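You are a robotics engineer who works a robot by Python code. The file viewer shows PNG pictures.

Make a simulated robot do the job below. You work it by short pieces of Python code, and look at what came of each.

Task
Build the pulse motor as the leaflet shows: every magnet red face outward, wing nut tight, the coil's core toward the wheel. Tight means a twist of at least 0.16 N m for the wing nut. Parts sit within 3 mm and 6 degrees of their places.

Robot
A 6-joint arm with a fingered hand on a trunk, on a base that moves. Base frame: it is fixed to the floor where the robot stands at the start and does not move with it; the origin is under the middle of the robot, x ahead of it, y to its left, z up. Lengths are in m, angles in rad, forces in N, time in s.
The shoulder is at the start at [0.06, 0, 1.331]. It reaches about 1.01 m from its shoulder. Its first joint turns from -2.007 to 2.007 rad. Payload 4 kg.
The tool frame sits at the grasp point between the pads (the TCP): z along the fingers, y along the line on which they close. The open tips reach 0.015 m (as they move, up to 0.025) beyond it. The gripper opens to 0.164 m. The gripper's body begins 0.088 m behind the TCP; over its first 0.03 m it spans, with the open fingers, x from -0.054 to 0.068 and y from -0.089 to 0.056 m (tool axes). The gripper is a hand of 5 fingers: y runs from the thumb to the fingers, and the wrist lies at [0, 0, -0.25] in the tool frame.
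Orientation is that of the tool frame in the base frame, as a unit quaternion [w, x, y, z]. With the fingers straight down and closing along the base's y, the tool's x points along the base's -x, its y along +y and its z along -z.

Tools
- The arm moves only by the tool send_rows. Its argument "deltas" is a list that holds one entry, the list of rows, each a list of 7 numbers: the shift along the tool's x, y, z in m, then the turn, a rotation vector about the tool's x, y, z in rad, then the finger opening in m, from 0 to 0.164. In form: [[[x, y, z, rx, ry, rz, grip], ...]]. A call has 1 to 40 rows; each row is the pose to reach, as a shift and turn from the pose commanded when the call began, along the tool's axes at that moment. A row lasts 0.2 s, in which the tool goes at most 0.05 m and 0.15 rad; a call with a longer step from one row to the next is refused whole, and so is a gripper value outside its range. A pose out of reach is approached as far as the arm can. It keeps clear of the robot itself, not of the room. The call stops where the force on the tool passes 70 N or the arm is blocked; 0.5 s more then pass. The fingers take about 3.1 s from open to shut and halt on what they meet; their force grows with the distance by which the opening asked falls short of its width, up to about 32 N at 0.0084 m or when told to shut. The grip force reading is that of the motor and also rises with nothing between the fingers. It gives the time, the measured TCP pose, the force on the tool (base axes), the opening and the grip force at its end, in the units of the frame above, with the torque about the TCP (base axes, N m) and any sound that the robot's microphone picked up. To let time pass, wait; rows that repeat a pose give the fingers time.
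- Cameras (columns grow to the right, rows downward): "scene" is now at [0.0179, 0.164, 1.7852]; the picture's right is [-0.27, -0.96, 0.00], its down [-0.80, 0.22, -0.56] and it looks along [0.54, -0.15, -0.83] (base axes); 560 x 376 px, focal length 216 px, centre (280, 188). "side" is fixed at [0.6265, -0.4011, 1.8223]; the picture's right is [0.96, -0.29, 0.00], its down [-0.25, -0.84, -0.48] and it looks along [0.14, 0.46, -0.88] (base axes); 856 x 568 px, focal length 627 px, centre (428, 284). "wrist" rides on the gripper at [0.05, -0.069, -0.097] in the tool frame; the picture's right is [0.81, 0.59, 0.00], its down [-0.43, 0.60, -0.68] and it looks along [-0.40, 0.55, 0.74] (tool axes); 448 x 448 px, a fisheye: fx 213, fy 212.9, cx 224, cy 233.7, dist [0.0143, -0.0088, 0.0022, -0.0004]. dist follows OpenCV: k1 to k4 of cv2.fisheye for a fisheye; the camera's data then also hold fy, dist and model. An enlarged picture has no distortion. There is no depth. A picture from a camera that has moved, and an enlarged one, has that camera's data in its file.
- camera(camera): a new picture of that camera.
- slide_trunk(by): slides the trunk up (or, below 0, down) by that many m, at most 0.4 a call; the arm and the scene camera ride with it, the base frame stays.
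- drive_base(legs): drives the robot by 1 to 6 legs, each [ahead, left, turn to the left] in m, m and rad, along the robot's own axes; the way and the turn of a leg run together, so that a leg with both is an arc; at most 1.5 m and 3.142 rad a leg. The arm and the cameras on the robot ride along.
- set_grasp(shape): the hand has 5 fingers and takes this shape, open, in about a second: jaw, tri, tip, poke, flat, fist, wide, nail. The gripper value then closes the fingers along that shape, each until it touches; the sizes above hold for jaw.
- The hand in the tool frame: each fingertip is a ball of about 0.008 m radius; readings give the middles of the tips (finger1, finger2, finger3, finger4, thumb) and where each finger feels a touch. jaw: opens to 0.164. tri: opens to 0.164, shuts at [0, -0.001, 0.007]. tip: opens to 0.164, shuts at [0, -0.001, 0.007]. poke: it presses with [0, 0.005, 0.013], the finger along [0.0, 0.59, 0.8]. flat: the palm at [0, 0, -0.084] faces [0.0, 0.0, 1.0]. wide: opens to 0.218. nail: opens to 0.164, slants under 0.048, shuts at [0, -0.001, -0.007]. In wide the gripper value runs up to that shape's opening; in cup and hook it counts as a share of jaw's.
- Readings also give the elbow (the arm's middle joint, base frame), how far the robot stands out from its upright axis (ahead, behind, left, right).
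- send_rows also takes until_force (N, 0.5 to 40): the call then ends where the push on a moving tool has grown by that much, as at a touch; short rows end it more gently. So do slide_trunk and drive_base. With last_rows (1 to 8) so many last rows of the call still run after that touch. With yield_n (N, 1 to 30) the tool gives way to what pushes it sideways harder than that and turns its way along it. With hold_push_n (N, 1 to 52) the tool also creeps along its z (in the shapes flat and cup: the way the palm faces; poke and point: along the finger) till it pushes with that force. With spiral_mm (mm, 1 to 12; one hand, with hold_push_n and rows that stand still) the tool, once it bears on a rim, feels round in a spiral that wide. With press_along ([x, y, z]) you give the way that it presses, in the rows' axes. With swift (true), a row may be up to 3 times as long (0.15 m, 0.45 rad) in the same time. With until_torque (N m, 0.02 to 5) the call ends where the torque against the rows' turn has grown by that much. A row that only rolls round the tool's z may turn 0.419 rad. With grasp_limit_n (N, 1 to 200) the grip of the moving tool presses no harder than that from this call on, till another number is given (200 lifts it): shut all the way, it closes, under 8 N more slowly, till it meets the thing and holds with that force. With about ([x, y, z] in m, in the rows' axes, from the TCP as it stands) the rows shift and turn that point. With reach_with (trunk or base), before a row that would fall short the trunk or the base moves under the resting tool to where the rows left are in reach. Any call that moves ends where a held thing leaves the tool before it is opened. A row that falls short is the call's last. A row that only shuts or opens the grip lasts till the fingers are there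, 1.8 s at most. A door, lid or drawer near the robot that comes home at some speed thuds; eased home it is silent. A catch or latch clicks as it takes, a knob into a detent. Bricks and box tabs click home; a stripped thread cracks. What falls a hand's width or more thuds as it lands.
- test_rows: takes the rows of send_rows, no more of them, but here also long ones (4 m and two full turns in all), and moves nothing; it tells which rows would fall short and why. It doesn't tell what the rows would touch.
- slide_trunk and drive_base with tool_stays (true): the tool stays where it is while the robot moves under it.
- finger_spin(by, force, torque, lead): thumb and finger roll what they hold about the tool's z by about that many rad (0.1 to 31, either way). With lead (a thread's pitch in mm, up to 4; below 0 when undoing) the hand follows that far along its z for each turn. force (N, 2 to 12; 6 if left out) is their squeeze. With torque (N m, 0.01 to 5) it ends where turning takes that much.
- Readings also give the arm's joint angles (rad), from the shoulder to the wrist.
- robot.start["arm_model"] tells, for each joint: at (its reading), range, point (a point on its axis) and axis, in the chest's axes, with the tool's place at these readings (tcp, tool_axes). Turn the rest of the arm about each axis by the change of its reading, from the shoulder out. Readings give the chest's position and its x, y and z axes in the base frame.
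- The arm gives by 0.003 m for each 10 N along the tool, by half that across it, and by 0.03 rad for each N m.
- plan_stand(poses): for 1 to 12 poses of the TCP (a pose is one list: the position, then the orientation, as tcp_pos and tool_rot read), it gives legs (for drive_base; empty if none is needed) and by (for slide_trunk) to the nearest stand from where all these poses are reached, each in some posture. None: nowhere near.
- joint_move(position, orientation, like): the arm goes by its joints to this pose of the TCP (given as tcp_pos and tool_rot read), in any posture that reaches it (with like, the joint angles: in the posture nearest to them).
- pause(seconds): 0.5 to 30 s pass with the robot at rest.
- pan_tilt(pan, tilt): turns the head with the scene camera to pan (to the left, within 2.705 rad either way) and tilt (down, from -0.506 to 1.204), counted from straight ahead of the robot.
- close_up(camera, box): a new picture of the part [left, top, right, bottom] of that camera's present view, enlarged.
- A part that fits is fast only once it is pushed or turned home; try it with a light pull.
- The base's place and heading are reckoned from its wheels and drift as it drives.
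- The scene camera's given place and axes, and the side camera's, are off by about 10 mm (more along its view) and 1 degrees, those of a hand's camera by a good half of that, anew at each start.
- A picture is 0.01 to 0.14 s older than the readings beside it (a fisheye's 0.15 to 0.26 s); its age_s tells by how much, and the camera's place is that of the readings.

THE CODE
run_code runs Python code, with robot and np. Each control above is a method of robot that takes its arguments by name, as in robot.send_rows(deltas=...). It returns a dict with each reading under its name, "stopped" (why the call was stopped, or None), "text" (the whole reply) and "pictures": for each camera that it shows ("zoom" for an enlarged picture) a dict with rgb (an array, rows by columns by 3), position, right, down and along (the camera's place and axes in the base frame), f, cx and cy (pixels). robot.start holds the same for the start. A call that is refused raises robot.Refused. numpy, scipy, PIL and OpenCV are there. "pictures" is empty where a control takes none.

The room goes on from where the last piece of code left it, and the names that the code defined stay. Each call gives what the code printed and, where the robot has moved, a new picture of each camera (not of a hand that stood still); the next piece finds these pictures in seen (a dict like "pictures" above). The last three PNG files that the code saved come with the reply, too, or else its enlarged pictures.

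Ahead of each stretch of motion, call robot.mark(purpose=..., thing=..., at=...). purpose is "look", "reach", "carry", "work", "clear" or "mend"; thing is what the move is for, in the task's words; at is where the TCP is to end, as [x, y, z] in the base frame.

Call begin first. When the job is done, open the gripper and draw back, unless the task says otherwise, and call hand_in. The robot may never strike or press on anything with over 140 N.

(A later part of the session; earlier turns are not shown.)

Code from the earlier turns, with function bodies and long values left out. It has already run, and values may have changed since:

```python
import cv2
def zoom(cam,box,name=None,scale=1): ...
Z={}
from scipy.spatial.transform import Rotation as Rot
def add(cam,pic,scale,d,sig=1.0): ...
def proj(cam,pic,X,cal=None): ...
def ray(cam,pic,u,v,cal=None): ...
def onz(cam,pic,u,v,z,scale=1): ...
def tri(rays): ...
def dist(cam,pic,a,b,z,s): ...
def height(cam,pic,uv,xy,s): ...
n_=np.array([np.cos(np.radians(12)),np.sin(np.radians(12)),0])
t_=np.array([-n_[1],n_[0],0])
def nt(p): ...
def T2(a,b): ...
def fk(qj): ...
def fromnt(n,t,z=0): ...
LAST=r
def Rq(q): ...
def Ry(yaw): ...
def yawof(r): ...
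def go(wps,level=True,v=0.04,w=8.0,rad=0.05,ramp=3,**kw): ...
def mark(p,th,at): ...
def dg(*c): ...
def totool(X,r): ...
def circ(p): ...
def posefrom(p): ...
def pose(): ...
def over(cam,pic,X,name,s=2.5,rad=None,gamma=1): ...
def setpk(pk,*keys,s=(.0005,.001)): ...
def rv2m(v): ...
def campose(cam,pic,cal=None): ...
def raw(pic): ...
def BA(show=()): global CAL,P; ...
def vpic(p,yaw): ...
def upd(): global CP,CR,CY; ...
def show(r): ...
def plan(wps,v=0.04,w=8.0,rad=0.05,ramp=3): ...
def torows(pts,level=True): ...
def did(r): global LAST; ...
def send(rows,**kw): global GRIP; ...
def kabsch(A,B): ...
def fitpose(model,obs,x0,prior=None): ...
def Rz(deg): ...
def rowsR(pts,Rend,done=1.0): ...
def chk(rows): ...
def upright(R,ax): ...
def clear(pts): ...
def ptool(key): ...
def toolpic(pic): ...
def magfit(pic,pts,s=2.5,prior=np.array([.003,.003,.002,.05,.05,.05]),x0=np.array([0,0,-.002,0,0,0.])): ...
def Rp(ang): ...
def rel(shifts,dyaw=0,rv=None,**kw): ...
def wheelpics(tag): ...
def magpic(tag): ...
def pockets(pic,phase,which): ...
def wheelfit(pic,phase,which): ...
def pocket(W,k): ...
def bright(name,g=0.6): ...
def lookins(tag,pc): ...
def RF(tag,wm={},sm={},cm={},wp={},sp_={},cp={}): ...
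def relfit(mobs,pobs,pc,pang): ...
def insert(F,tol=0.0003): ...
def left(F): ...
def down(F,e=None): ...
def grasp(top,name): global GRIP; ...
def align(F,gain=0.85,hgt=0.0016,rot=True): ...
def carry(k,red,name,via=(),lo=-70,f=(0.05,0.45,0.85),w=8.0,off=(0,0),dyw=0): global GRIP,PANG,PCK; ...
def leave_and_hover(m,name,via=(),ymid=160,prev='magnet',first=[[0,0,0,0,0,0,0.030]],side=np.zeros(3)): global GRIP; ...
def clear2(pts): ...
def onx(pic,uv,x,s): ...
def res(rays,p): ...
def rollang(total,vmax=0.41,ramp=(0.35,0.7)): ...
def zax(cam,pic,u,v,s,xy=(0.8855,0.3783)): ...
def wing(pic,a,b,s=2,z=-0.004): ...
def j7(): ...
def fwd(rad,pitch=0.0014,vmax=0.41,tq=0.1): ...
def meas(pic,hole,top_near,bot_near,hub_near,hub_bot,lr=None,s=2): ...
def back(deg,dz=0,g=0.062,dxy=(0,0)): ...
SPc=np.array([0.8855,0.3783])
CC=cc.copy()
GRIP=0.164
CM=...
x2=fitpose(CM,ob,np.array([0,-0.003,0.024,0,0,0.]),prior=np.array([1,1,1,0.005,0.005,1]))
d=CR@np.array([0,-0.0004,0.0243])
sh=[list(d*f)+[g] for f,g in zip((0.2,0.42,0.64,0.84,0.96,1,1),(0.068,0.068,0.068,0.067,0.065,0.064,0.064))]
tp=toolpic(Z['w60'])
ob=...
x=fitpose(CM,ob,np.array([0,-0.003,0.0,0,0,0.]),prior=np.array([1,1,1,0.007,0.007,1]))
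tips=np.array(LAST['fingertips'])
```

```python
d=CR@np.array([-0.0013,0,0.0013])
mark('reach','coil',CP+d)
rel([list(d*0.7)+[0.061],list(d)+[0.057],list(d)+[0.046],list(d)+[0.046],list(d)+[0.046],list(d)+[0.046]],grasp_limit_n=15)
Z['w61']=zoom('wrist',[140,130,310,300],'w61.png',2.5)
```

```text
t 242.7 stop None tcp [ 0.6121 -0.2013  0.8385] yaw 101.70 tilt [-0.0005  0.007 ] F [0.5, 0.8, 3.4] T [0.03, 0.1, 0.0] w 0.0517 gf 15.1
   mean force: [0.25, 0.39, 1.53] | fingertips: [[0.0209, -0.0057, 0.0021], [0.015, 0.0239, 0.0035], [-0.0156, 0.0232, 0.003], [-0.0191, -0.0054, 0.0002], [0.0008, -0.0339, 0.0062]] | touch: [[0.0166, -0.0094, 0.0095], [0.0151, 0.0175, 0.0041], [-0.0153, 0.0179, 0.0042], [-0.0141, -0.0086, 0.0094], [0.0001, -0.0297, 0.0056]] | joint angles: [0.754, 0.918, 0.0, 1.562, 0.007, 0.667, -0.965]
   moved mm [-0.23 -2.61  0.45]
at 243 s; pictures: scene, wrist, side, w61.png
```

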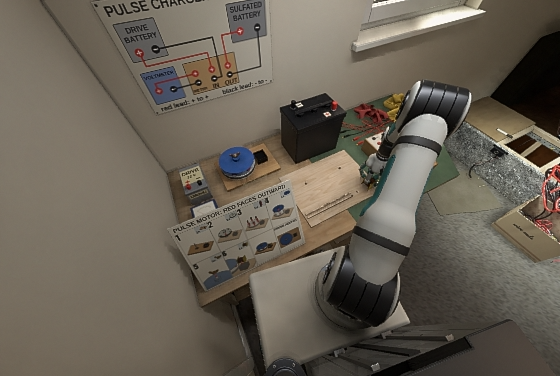

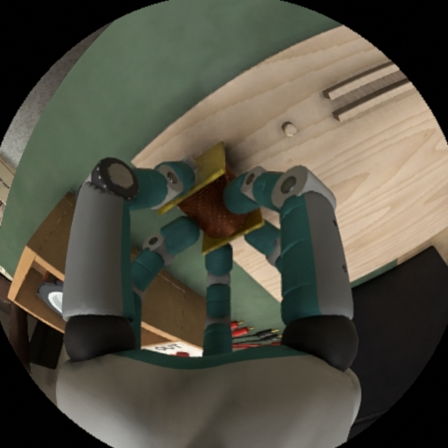

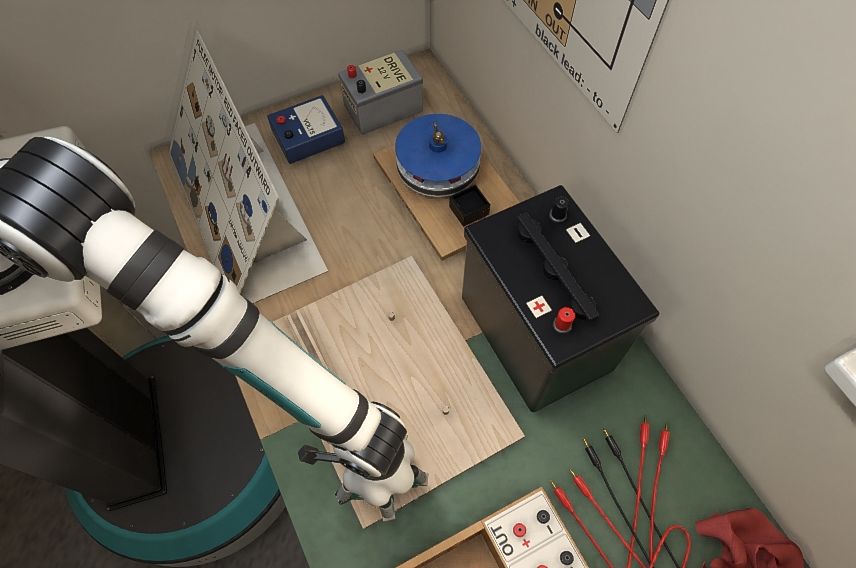

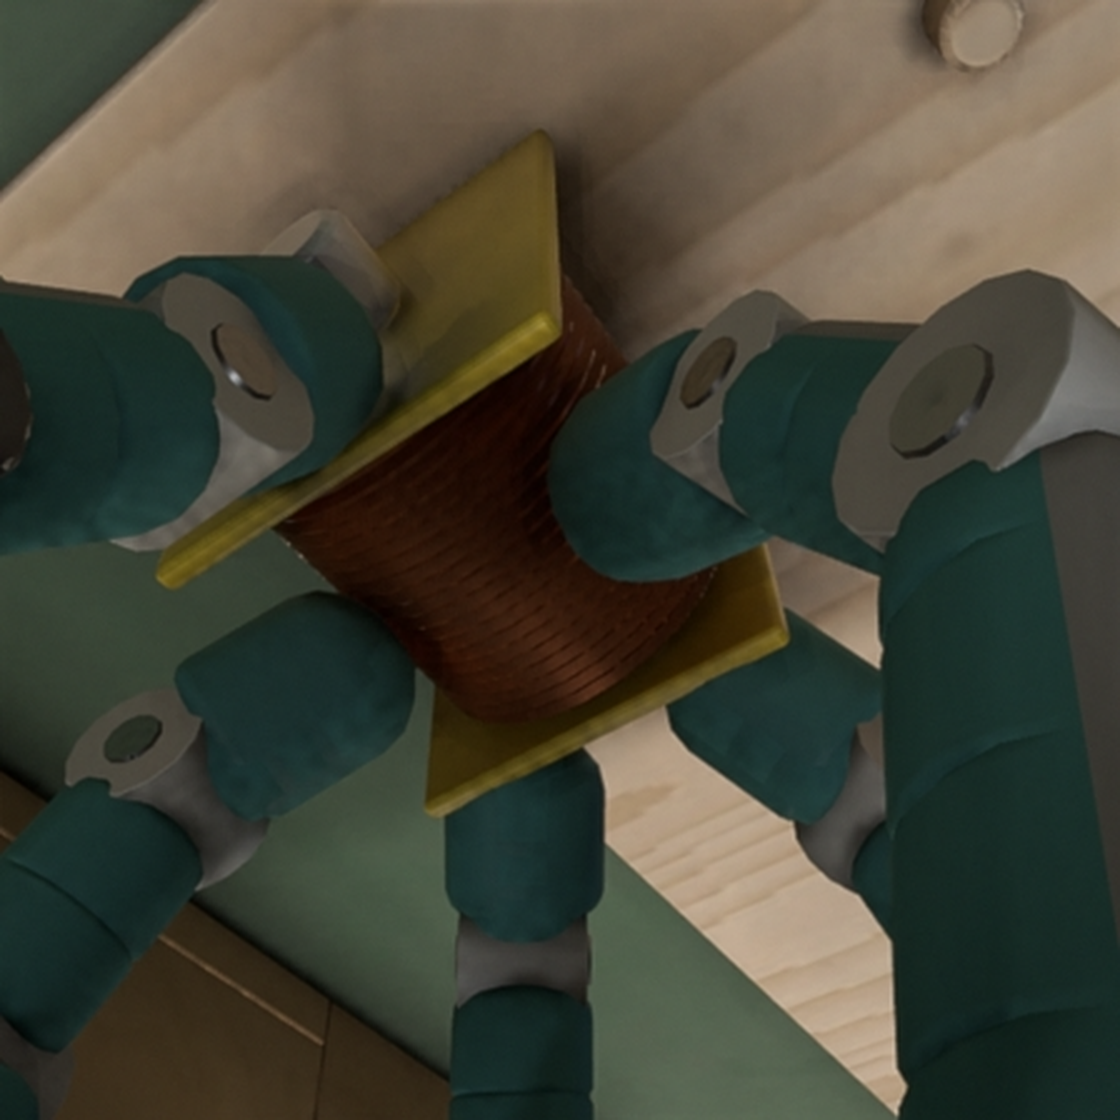

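```python
tp=toolpic(Z['w61'])
ob=[('wrist',tp,2.5,n,uv,1.0) for n,uv in dict(fp=(548,324),fm=(170,577),bp=(778,634),bm=(436,804),fpb=(542,135)).items()]
x=fitpose(CM,ob,np.array([0,-0.003,0.0,0,0,0.]),prior=np.array([1,1,1,0.01,0.01,1]))
print(np.round(x[:3]*1000,2),np.round(np.degrees(x[3:]),2))
tips=np.array(LAST['fingertips'])
over('wrist',tp,tips,'o.png',2.5,rad=0.008)
Z['c61']=zoom('scene',[356,164,386,194],'c61.png',2);bright('c61.png',0.7)
Z['w61b']=zoom('wrist',[195,215,285,285],'w61b.png',2);bright('w61b.png',0.7)
```

```text
fit [ 0.0002 -0.0044  0.0009 -0.0015 -0.0085  0.0153] sd [0.21 0.24 0.43 5.48 5.54 4.86] res [-0.4  0.6  0.5 -0.3 -0.2 -0.5 -0.3  0.8  0.4 -0.6  0.  -0.   0.  -0.2 -0.9  0. ]
[ 0.16 -4.37  0.9 ] [-0.09 -0.49  0.88]
at 243 s; pictures: o.png, c61.png, w61b.png
```

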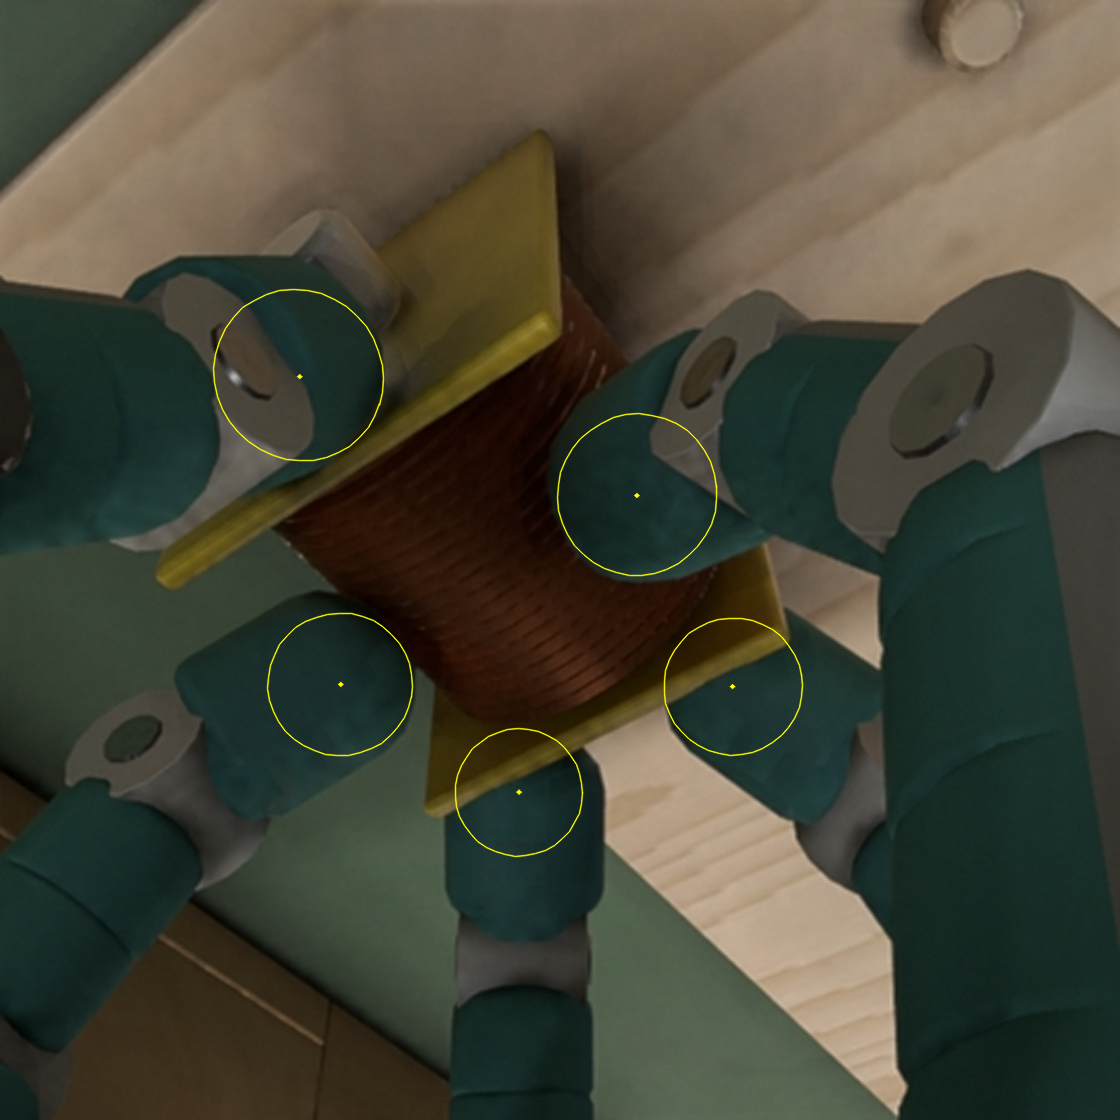

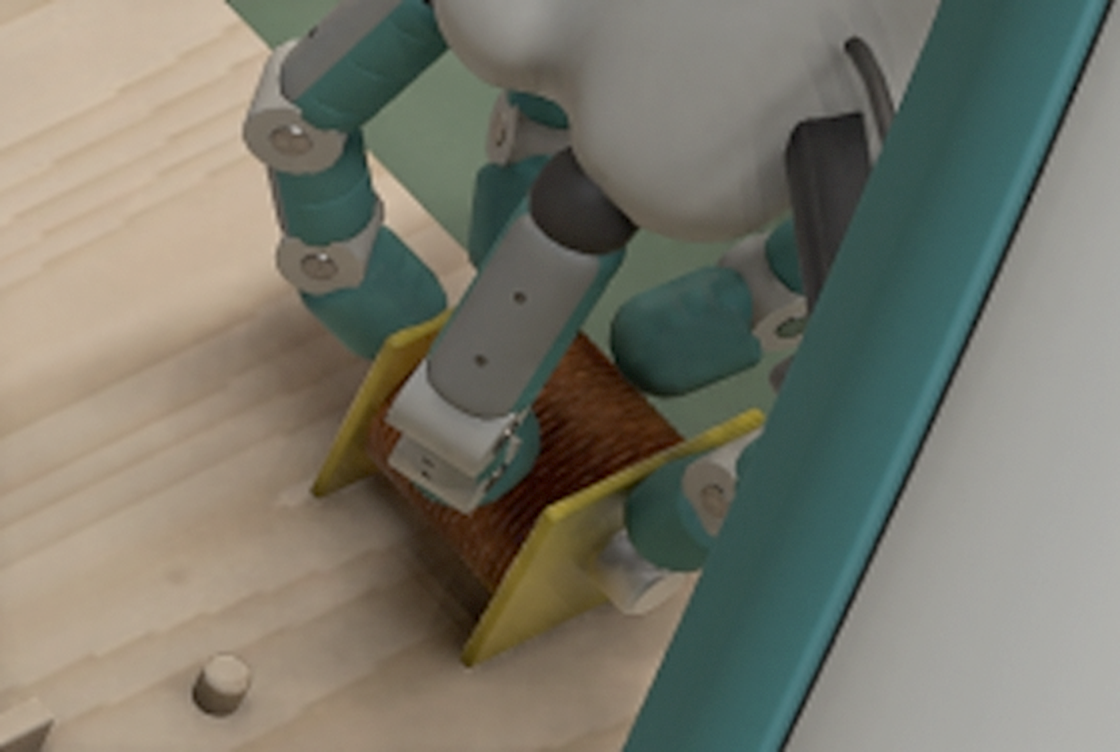

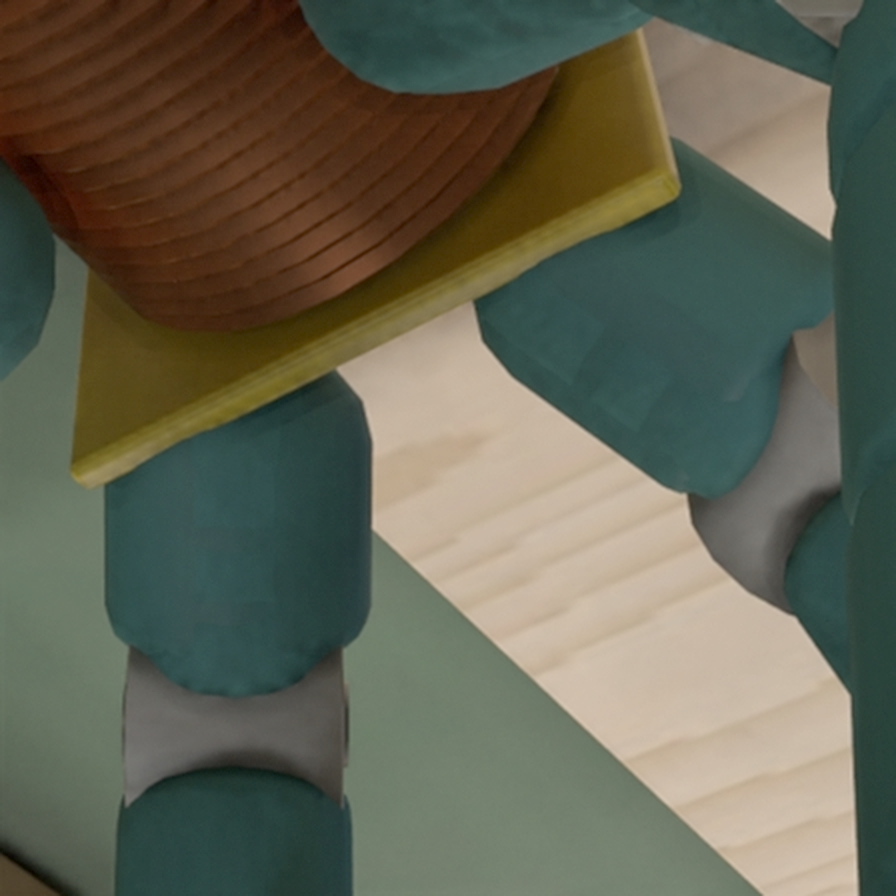

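```python
mark('carry','coil',CP+np.array([0,0,0.015]))
rel([[0,0,z] for z in (0.002,0.006,0.011,0.015,0.015,0.015)])
print(LAST['text'][:800])
Z['w62']=zoom('wrist',[140,130,310,300],'w62.png',2.5)
Z['c62']=zoom('scene',[356,164,386,194],'c62.png',2);bright('c62.png',0.7)
```

```text
t 244.4 stop None tcp [ 0.6123 -0.2002  0.8526] yaw 101.68 tilt [0.0013 0.0073] F [0.3, 0.5, -4.2] T [-0.02, -0.05, 0.01] w 0.0514 gf 15.0
   mean force: [-0.29, -0.02, -4.12] | fingertips: [[0.0199, -0.0071, 0.0016], [0.0157, 0.0231, 0.0039], [-0.0149, 0.0216, 0.0041], [-0.0185, -0.0066, 0.0009], [-0.0004, -0.0349, 0.0058]] | touch: [[0.0159, -0.0096, 0.0108], [0.016, 0.0169, 0.0036], [-0.0147, 0.0172, 0.0039], [-0.0129, -0.0096, 0.0092], [-0.0003, -0.0306, 0.0056]] | joint angles: [0.754, 0.885, 0.0, 1.578, 0.01, 0.679, -0.969]
   moved mm [ 0.16  1.1  14.13]
time: 244.4
tcp_pos: [0.6139, -0.2029, 0.8537]
tool_rot: [0.0, 0.631, 0.776, 0.003]
ft_force: [0.3, 0.5, -4.2]
mean force: [-0.29, -0.02, -4.12]
ft_torque: [-0.02, -0.05, 0.01]
gripper_width: 0.0514
finger_force: 15.0
shape: jaw
fingertips: [[0.0199, -0.0071, 0.0016], [0.0157, 0.0231, 0.0039], [-0.0149, 0.0216, 0.0041], [-0.0185, -0.0066, 0.0009], [-0.0004, -0.0349, 0.0058]]
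touch: [[0.0159, -0.0096, 0.0108], [0.016, 0.0169, 0.0036], [-0.0147, 0.0172, 0.0039], [-0.0129, -0.0096, 0.0092], [-0.0003, -0.0306, 0.0056]]
joint angles: [0.754, 0.885, 0.0, 1.578, 0.01, 0.679, -0.969]
elbow: [0.4074, -0.0078, 1.3938]
joints allow a turn about the tool's z of: [3.84, -1.92]
trunk travel left (down, up): [-0.729, 0.261]
robot x, y, heading: [0.1294, 0.1948, -0.003]
stands out: [0.555, 0.337, 0.309, 0
at 244 s; pictures: scene, wrist, side, w62.png, c62.png
```

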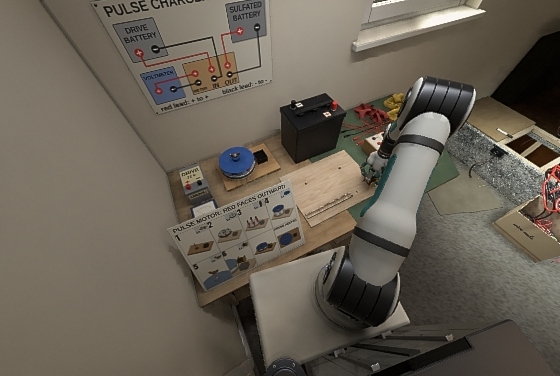

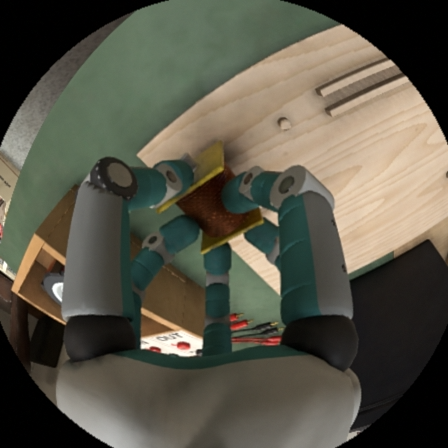

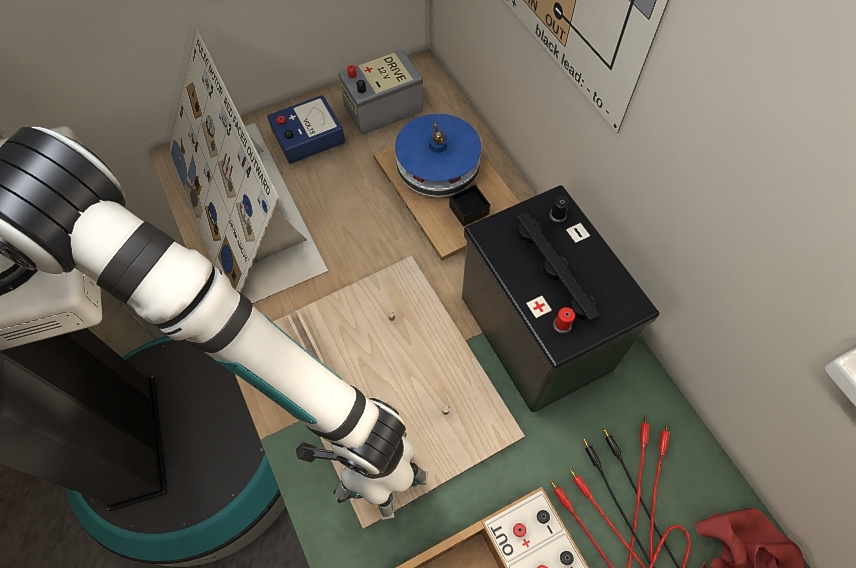

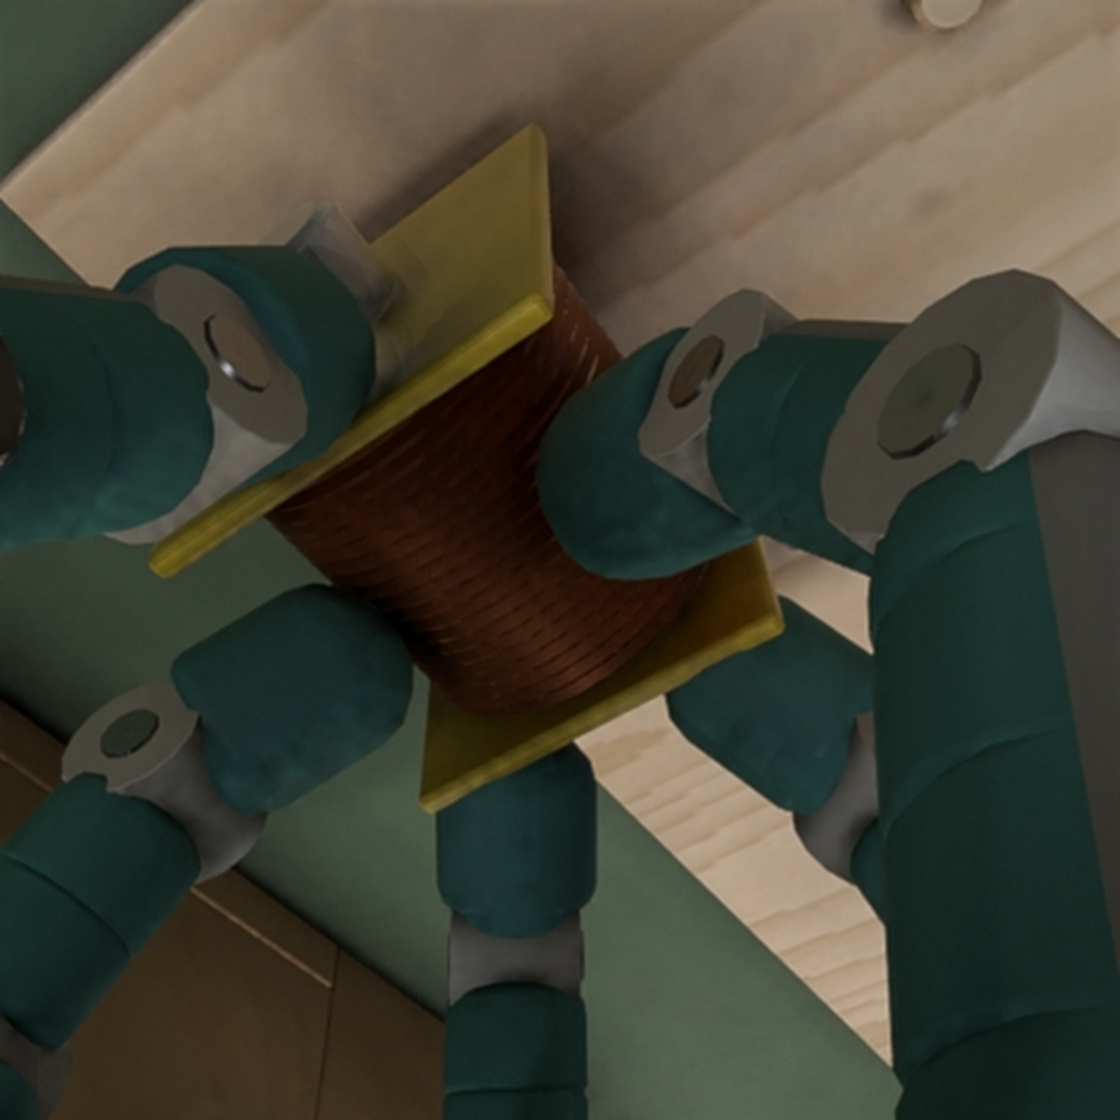

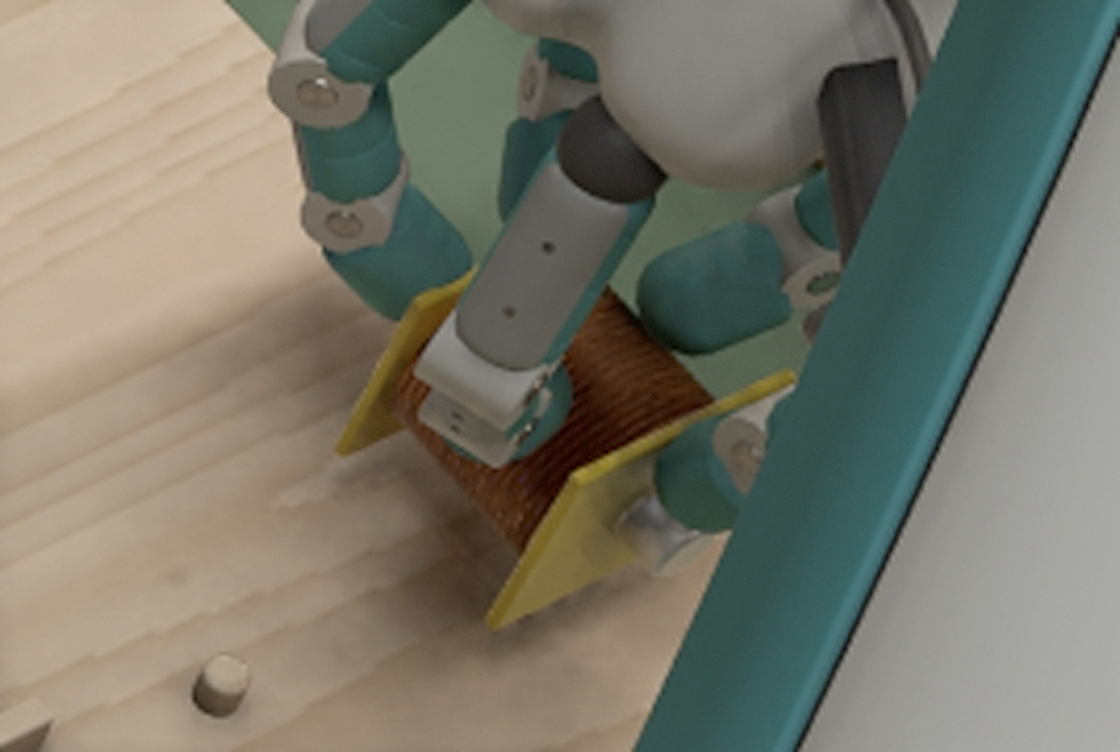

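```python
import time
time.sleep(1.2)
Z['w63']=zoom('wrist',[140,130,310,300],'w63.png',2.5)
def track(pa,pb,uvs,s=2.5,h=12):
    A=cv2.cvtColor(pa['rgb'],cv2.COLOR_RGB2GRAY);B=cv2.cvtColor(pb['rgb'],cv2.COLOR_RGB2GRAY)
    p0=np.array(uvs,np.float32)/s
    p1,st,_=cv2.calcOpticalFlowPyrLK(A,B,p0.reshape(-1,1,2),None,winSize=(2*h+1,2*h+1),maxLevel=2)
    return (p1.reshape(-1,2)-p0)*s
uv62=dict(fp=(540,307),fm=(161,565),bp=(773,624),bm=(430,800),fpb=(534,130))
print(np.round(track(Z['w62'],Z['w63'],list(uv62.values())),2))
tp=toolpic(Z['w62'])
x=fitpose(CM,[('wrist',tp,2.5,n,uv,1.0) for n,uv in uv62.items()],np.array([0,-0.003,0.0,0,0,0.]))
print(np.round(x[:3]*1000,2),np.round(np.degrees(x[3:]),2))
print(robot.camera(camera='wrist')['text'][:200])
```

```text
[[ 0.48  0.05]
 [-0.98  1.01]
 [-0.13  0.39]
 [ 0.73 -0.59]
 [ 0.31  1.44]]
fit [ 0.0004 -0.0058  0.0011 -0.0156 -0.0266  0.0168] sd [0.21 0.23 0.43 6.57 6.71 5.17] res [-0.1  0.2  0.5  0.1 -0.3 -0.7 -0.6  0.8  0.4 -0.3]
[ 0.36 -5.8   1.14] [-0.9  -1.52  0.96]
taken
at 244 s; pictures: w63.png
```

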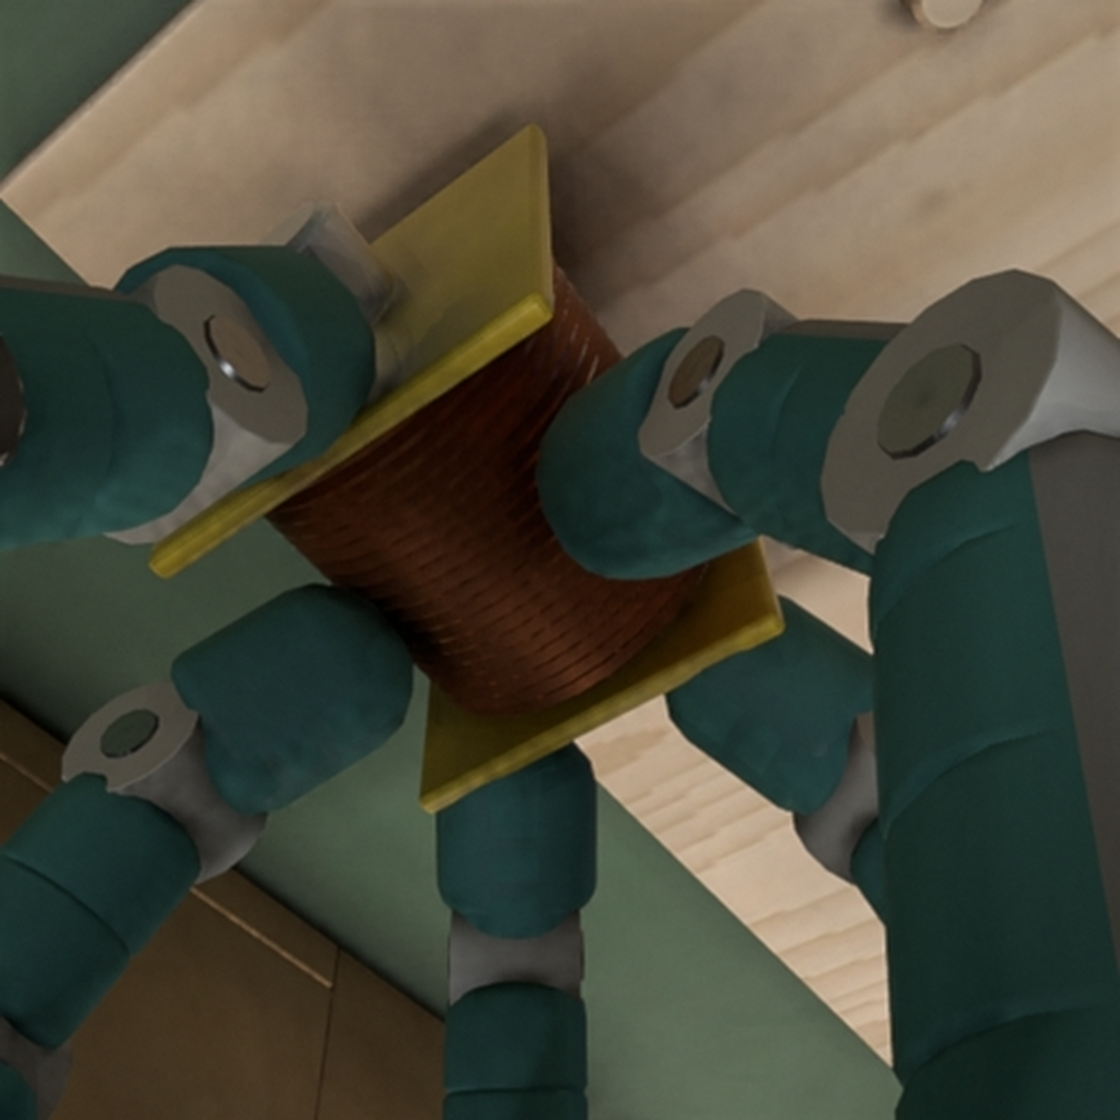

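```python
Rc=rv2m(np.radians([-0.8,-1.2,0.8]));tc=np.array([0.00036,-0.0058,0.0011])
HC=fromnt(0.9448,0.0611,0.8366);YH=12.2
Rt=Ry(YH)@Rc.T
bot=tc+Rc@np.array([0,0,0.05])
T=np.r_[HC[:2],0.8475]-Rt@bot;print('TCP hover',T,nt(T))
w1=CP+np.array([0,0,0.02])
pts=plan([(w1,CY,GRIP),(fromnt(0.735,-0.01,0.895),40,GRIP),(fromnt(0.87,0.045,0.905),YH+3,GRIP),(T,YH,GRIP)],v=0.032,rad=[0.02,0.12,0.05],ramp=4)
print(len(pts),clear(pts))
def torows2(pts,Rend):
    rows=[];n=len(pts);rv_e=Rot.from_matrix(Rend).as_rotvec();rv_s=Rot.from_matrix(Ry(CY).T@CR).as_rotvec()
    for i,x in enumerate(pts):
        f=(i+1)/n;R=Ry(x[3])@rv2m(rv_s*(1-f)+rv_e*f)
        rows.append([float(a) for a in np.r_[CR.T@(x[:3]-CP),Rot.from_matrix(CR.T@R).as_rotvec(),x[4]]])
    return rows
for x in pts:
    R=Ry(x[3]);core=x[:3]+R@np.array([0,-0.039,0.026])
    print(np.round(nt(x[:3]),3),round(x[3],1),'core to spindle',round(np.linalg.norm(core[:2]-SPc),4),'bottom',round(x[2]-0.0515,3))
rows=chk(torows2(pts,Rc.T))
```

```text
TCP hover [0.9124 0.2504 0.8985] [0.9445 0.0553 0.8985]
22 [0.098 0.035]
[ 0.557 -0.323  0.86 ] 101.7 core to spindle 0.664 bottom 0.809
[ 0.561 -0.316  0.872] 100.3 core to spindle 0.6551 bottom 0.82
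[ 0.573 -0.296  0.875] 96.3 core to spindle 0.6303 bottom 0.823
[ 0.588 -0.269  0.877] 91.0 core to spindle 0.5969 bottom 0.825
[ 0.603 -0.242  0.878] 85.7 core to spindle 0.5634 bottom 0.827
[ 0.619 -0.215  0.88 ] 80.4 core to spindle 0.5299 bottom 0.829
[ 0.634 -0.188  0.882] 75.1 core to spindle 0.4964 bottom 0.831
[ 0.649 -0.161  0.884] 69.8 core to spindle 0.463 bottom 0.833
[ 0.665 -0.134  0.886] 64.4 core to spindle 0.4296 bottom 0.835
[ 0.68  -0.107  0.888] 59.1 core to spindle 0.3965 bottom 0.837
[ 0.696 -0.081  0.89 ] 53.8 core to spindle 0.3631 bottom 0.839
[ 0.714 -0.056  0.892] 48.3 core to spindle 0.3293 bottom 0.841
[ 0.734 -0.032  0.894] 42.7 core to spindle 0.2951 bottom 0.843
[ 0.757 -0.011  0.896] 37.1 core to spindle 0.2605 bottom 0.845
[0.782 0.007 0.898] 31.6 core to spindle 0.2259 bottom 0.847
[0.81  0.021 0.901] 26.2 core to spindle 0.1926 bottom 0.849
[0.839 0.032 0.903] 21.1 core to spindle 0.1609 bottom 0.851
[0.868 0.042 0.903] 16.9 core to spindle 0.1322 bottom 0.852
[0.899 0.049 0.902] 14.1 core to spindle 0.1092 bottom 0.851
[0.922 0.052 0.901] 13.1 core to spindle 0.0978 bottom 0.849
[0.937 0.054 0.899] 12.5 core to spindle 0.0931 bottom 0.848
[0.945 0.055 0.899] 12.2 core to spindle 0.0916 bottom 0.847
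at 244 s; pictures: scene, wrist, side
```

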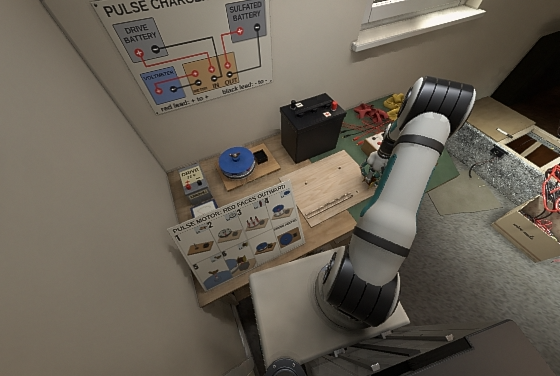

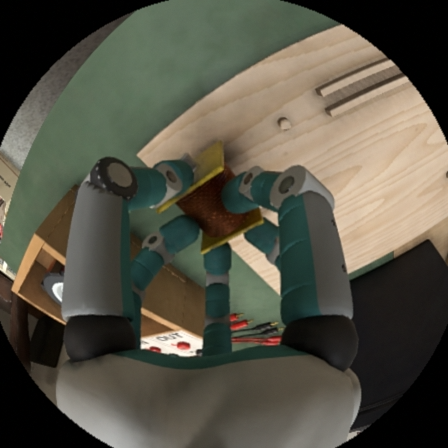

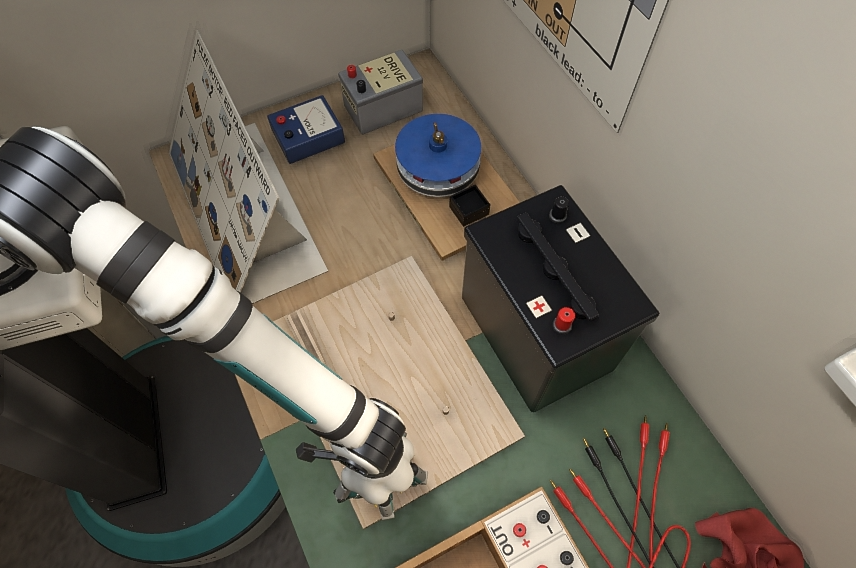

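```python
mark('carry','coil',T)
send(rows+[rows[-1]]*2)
print(LAST['text'][:800])
Z['w64']=zoom('wrist',[140,130,310,300],'w64.png',2.5);bright('w64.png',0.6)
Z['s64']=zoom('side',[432,160,508,226],'s64.png',1.5);bright('s64.png',0.6)
Z['c64']=zoom('scene',[240,132,280,172],'c64.png',2);bright('c64.png',0.6)
```

```text
t 250.1 stop None tcp [0.9118 0.2492 0.8958] yaw 13.07 tilt [0.0183 0.0143] F [-0.3, -0.2, -3.9] T [0.0, 0.04, -0.04] w 0.0515 gf 15.4
   mean force: [0.12, 0.14, -3.96] | fingertips: [[0.0199, -0.008, 0.002], [0.0165, 0.022, 0.0037], [-0.0173, 0.0214, 0.0043], [-0.0174, -0.0065, 0.0015], [-0.0004, -0.0349, 0.0058]] | touch: [[0.016, -0.0109, 0.0103], [0.0175, 0.0167, 0.0041], [-0.0172, 0.0157, 0.0043], [-0.0128, -0.0096, 0.0091], [0.0006, -0.0318, 0.0064]] | joint angles: [-0.066, 1.176, 0.0, 0.873, 0.016, 1.07, 1.398]
time: 250.1
tcp_pos: [0.9119, 0.2474, 0.8975]
tool_rot: [-0.006, 0.993, 0.114, 0.01]
ft_force: [-0.3, -0.2, -3.9]
mean force: [0.12, 0.14, -3.96]
ft_torque: [0.0, 0.04, -0.04]
gripper_width: 0.0515
finger_force: 15.4
shape: jaw
fingertips: [[0.0199, -0.008, 0.002], [0.0165, 0.022, 0.0037], [-0.0173, 0.0214, 0.0043], [-0.0174, -0.0065, 0.0015], [-0.0004, -0.0349, 0.0058]]
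touch: [[0.016, -0.0109, 0.0103], [0.0175, 0.0167, 0.0041], [-0.0172, 0.0157, 0.0043], [-0.0128, -0.0096, 0.0091], [0.0006, -0.0318, 0.0064]]
joint angles: [-0.066, 1.176, 0.0, 0.873, 0.016, 1.07, 1.398]
elbow: [0.5278, 0.2205, 1.3006]
joints allow a turn about the tool's z of: [1.571, -4.363]
trunk travel left (down, up): [-0.729, 0.261]
robot x, y, heading: [0.1294, 0.1948, -0.003]
stands out: [0.846, 0.337, 0.309, 0.309
at 250 s; pictures: scene, wrist, side, w64.png, s64.png, c64.png
```

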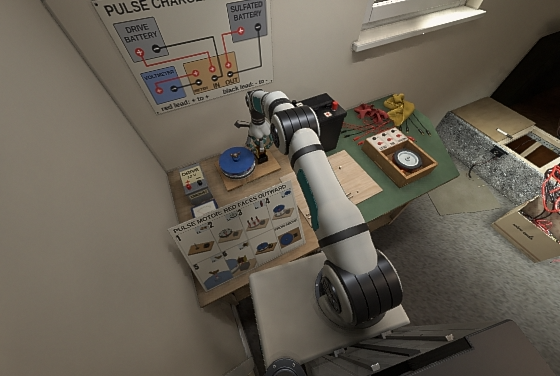

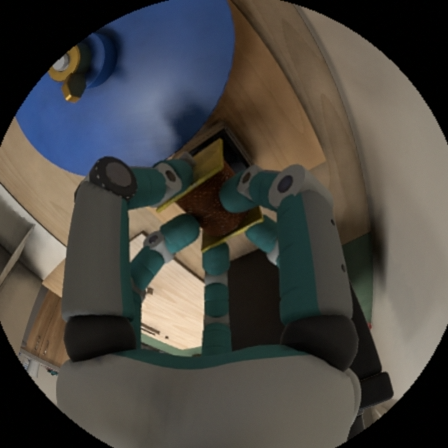

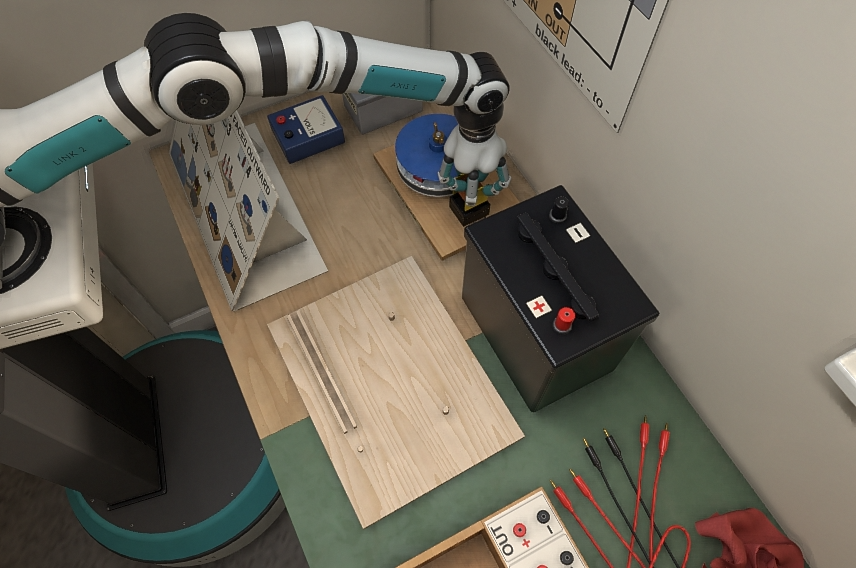

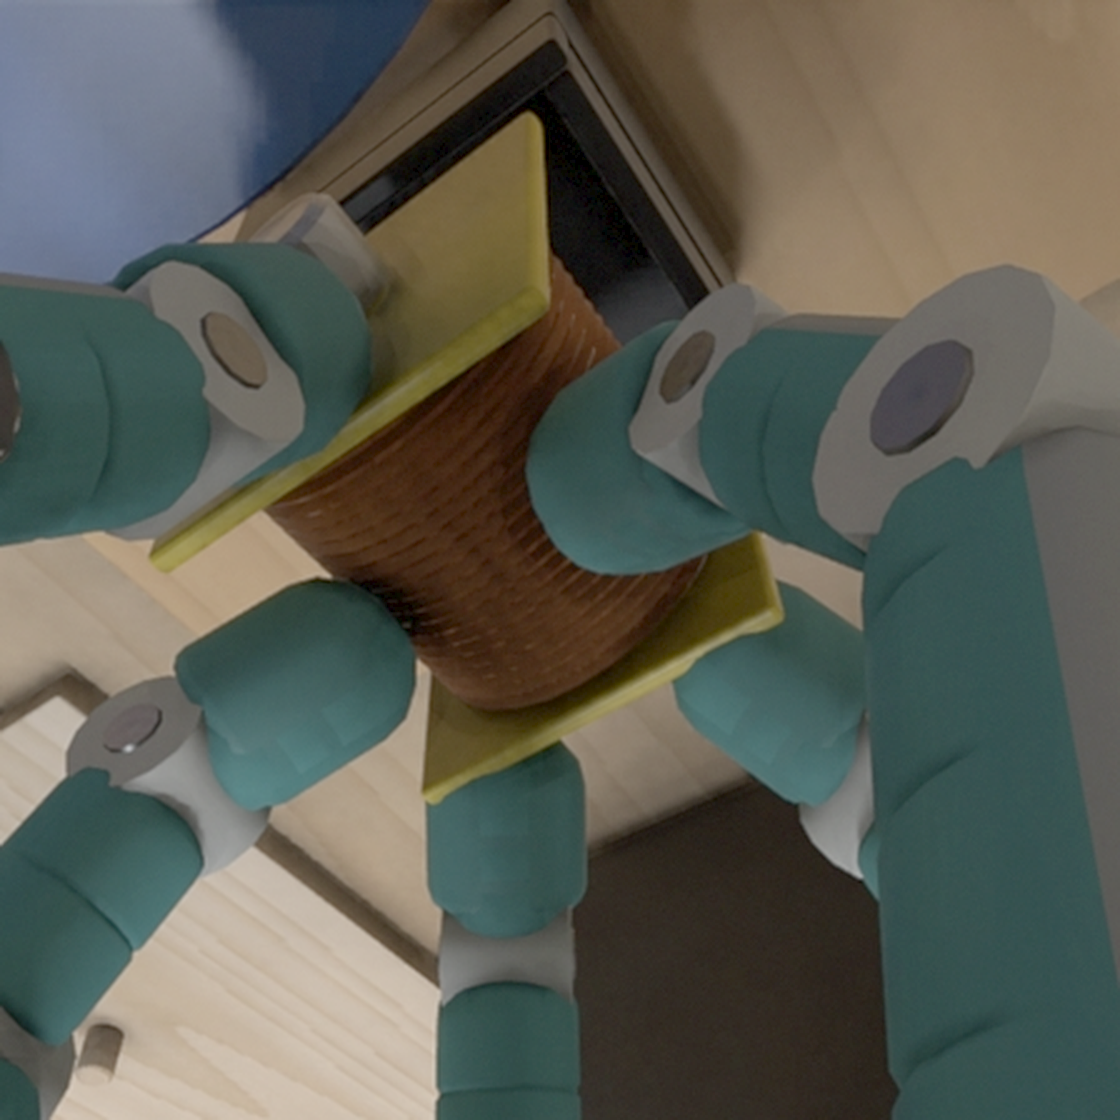

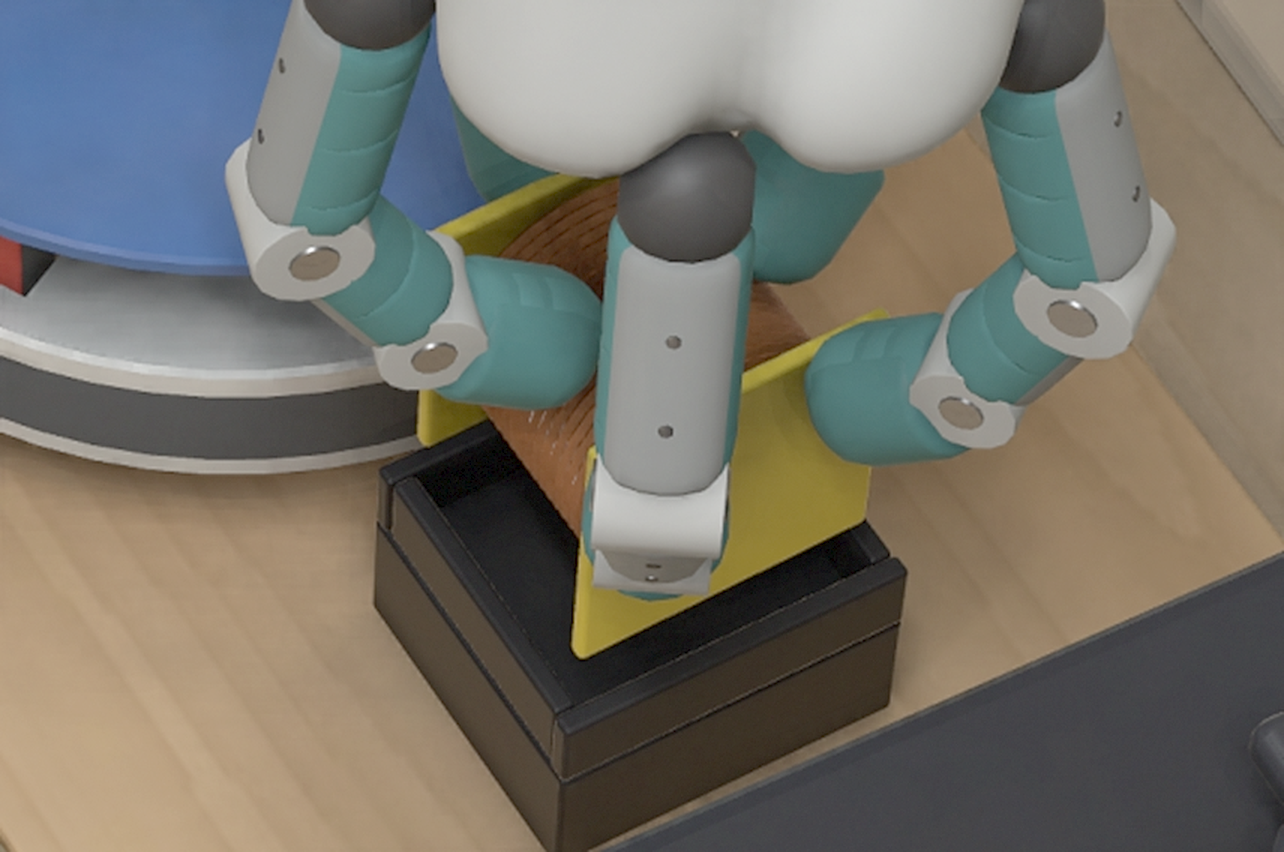

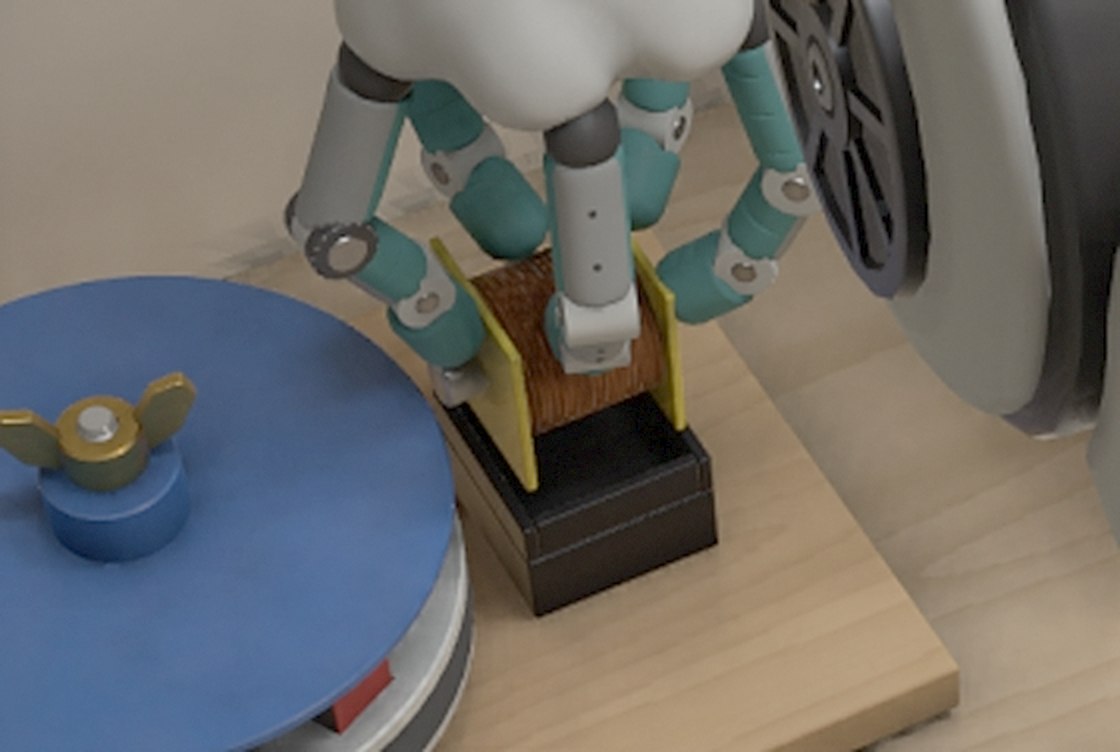

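```python
CMb={k:v-np.array([0,0,0.05]) for k,v in CM.items()}   # origin: bottom centre, tool-like axes
R0=Ry(12.2);CMw={k:R0@v for k,v in CMb.items()}
CMw['bpb']=R0@np.array([0.0247,0.0227,-0.0004]);CMw['bmb']=R0@np.array([-0.0244,0.0223,-0.0006]);CMw['fmb']=R0@np.array([-0.0244,-0.022,-0.0006])
so=[('side',Z['s64'],1.5,n,uv,1.0) for n,uv in dict(bmb=(581,653),bpb=(864,519),fmb=(427,442),bm=(591,452),bp=(881,314)).items()]
co=[('scene',Z['c64'],2,n,uv,1.0) for n,uv in dict(fmb=(532,487),bmb=(680,427),fm=(517,360),bm=(669,296),fp=(435,241)).items()]
xc=fitpose(CMw,so+co,np.r_[HC[:2],0.845,0,0,0])
print('coil bottom nt',np.round(nt(xc[:3]),4),'rot deg (n,t,z)',np.round(np.degrees([xc[3:5]@n_[:2],xc[3:5]@t_[:2],xc[5]]),2))
tp=toolpic(Z['w64'])
xw=fitpose(CM,[('wrist',tp,2.5,n,uv,1.0) for n,uv in dict(fp=(537,297),fm=(162,560),bp=(772,616),bm=(433,793),fpb=(531,117)).items()],np.array([0,-0.003,0.0,0,0,0.]))
print('in tool',np.round(xw[:3]*1000,2),np.round(np.degrees(xw[3:]),2))
Rw=CR@rv2m(xw[3:]);pb=CP+CR@xw[:3]+Rw@np.array([0,0,0.05]);e=Rot.from_matrix(Rw@R0.T).as_rotvec()
print('via wrist: bottom nt',np.round(nt(pb),4),np.round(np.degrees([e[:2]@n_[:2],e[:2]@t_[:2],e[2]]),2))
for nm,a,b in [('mp top',(381,470),(530,531)),('mm top',(567,728),(709,456)),('mp bot',(375,604),(538,614))]:
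    print(nm,np.round(nt(tri([ray('side',Z['s64'],a[0]/1.5,a[1]/1.5),ray('scene',Z['c64'],b[0]/2,b[1]/2)])),4))
print('holder pp via wrist',np.round(nt(onz('wrist',Z['w64'],557,41,0.8366,2.5)),4),np.round(nt(onz('wrist',Z['w64'],541,91,0.8366,2.5)),4))
hin=[fromnt(n,t,0.8366) for n in (0.9188,0.9708) for t in (0.0371,0.0851)]
cb=[rv2m(xc[3:])@(R0@np.array([sx*0.025,sy*0.0231,0]))+xc[:3] for sx in(-1,1) for sy in(-1,1)]
over('side',Z['s64'],hin+cb,'o1.png',1.5,gamma=0.6);over('scene',Z['c64'],hin+cb,'o2.png',2,gamma=0.6);over('wrist',Z['w64'],hin+cb,'o3.png',2.5,gamma=0.6)
```

```text
fit [ 0.911   0.2563  0.8465  0.0007 -0.0191  0.0014] sd [0.16 0.22 0.28 3.65 3.53 3.7 ] res [-0.8  1.1  1.  -0.5 -0.8  0.1  0.6  0.7 -0.6 -0.1 -0.1  0.3  0.9 -0.4 -2.1 -0.7 -0.5  0.2 -0.6 -1.4]
coil bottom nt [0.9444 0.0613 0.8465] rot deg (n,t,z) [-0.19 -1.08  0.08]
fit [ 0.0008 -0.0064  0.0015 -0.0066 -0.0205  0.0079] sd [0.21 0.23 0.43 6.53 6.67 5.14] res [-0.1  0.7 -0.1  0.   0.5 -1.4 -0.9  0.5  0.6  0.1]
in tool [ 0.8  -6.39  1.5 ] [-0.38 -1.17  0.45]
via wrist: bottom nt [0.9444 0.0608 0.8444] [ 0.19 -0.03  0.43]
mp top [0.9147 0.0875 0.8374]
mm top [0.9154 0.034  0.8371]
mp bot [0.9154 0.0881 0.8025]
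holder pp via wrist [0.9747 0.0867 0.8366] [0.9699 0.0832 0.8366]
at 250 s; pictures: o1.png, o2.png, o3.png
```

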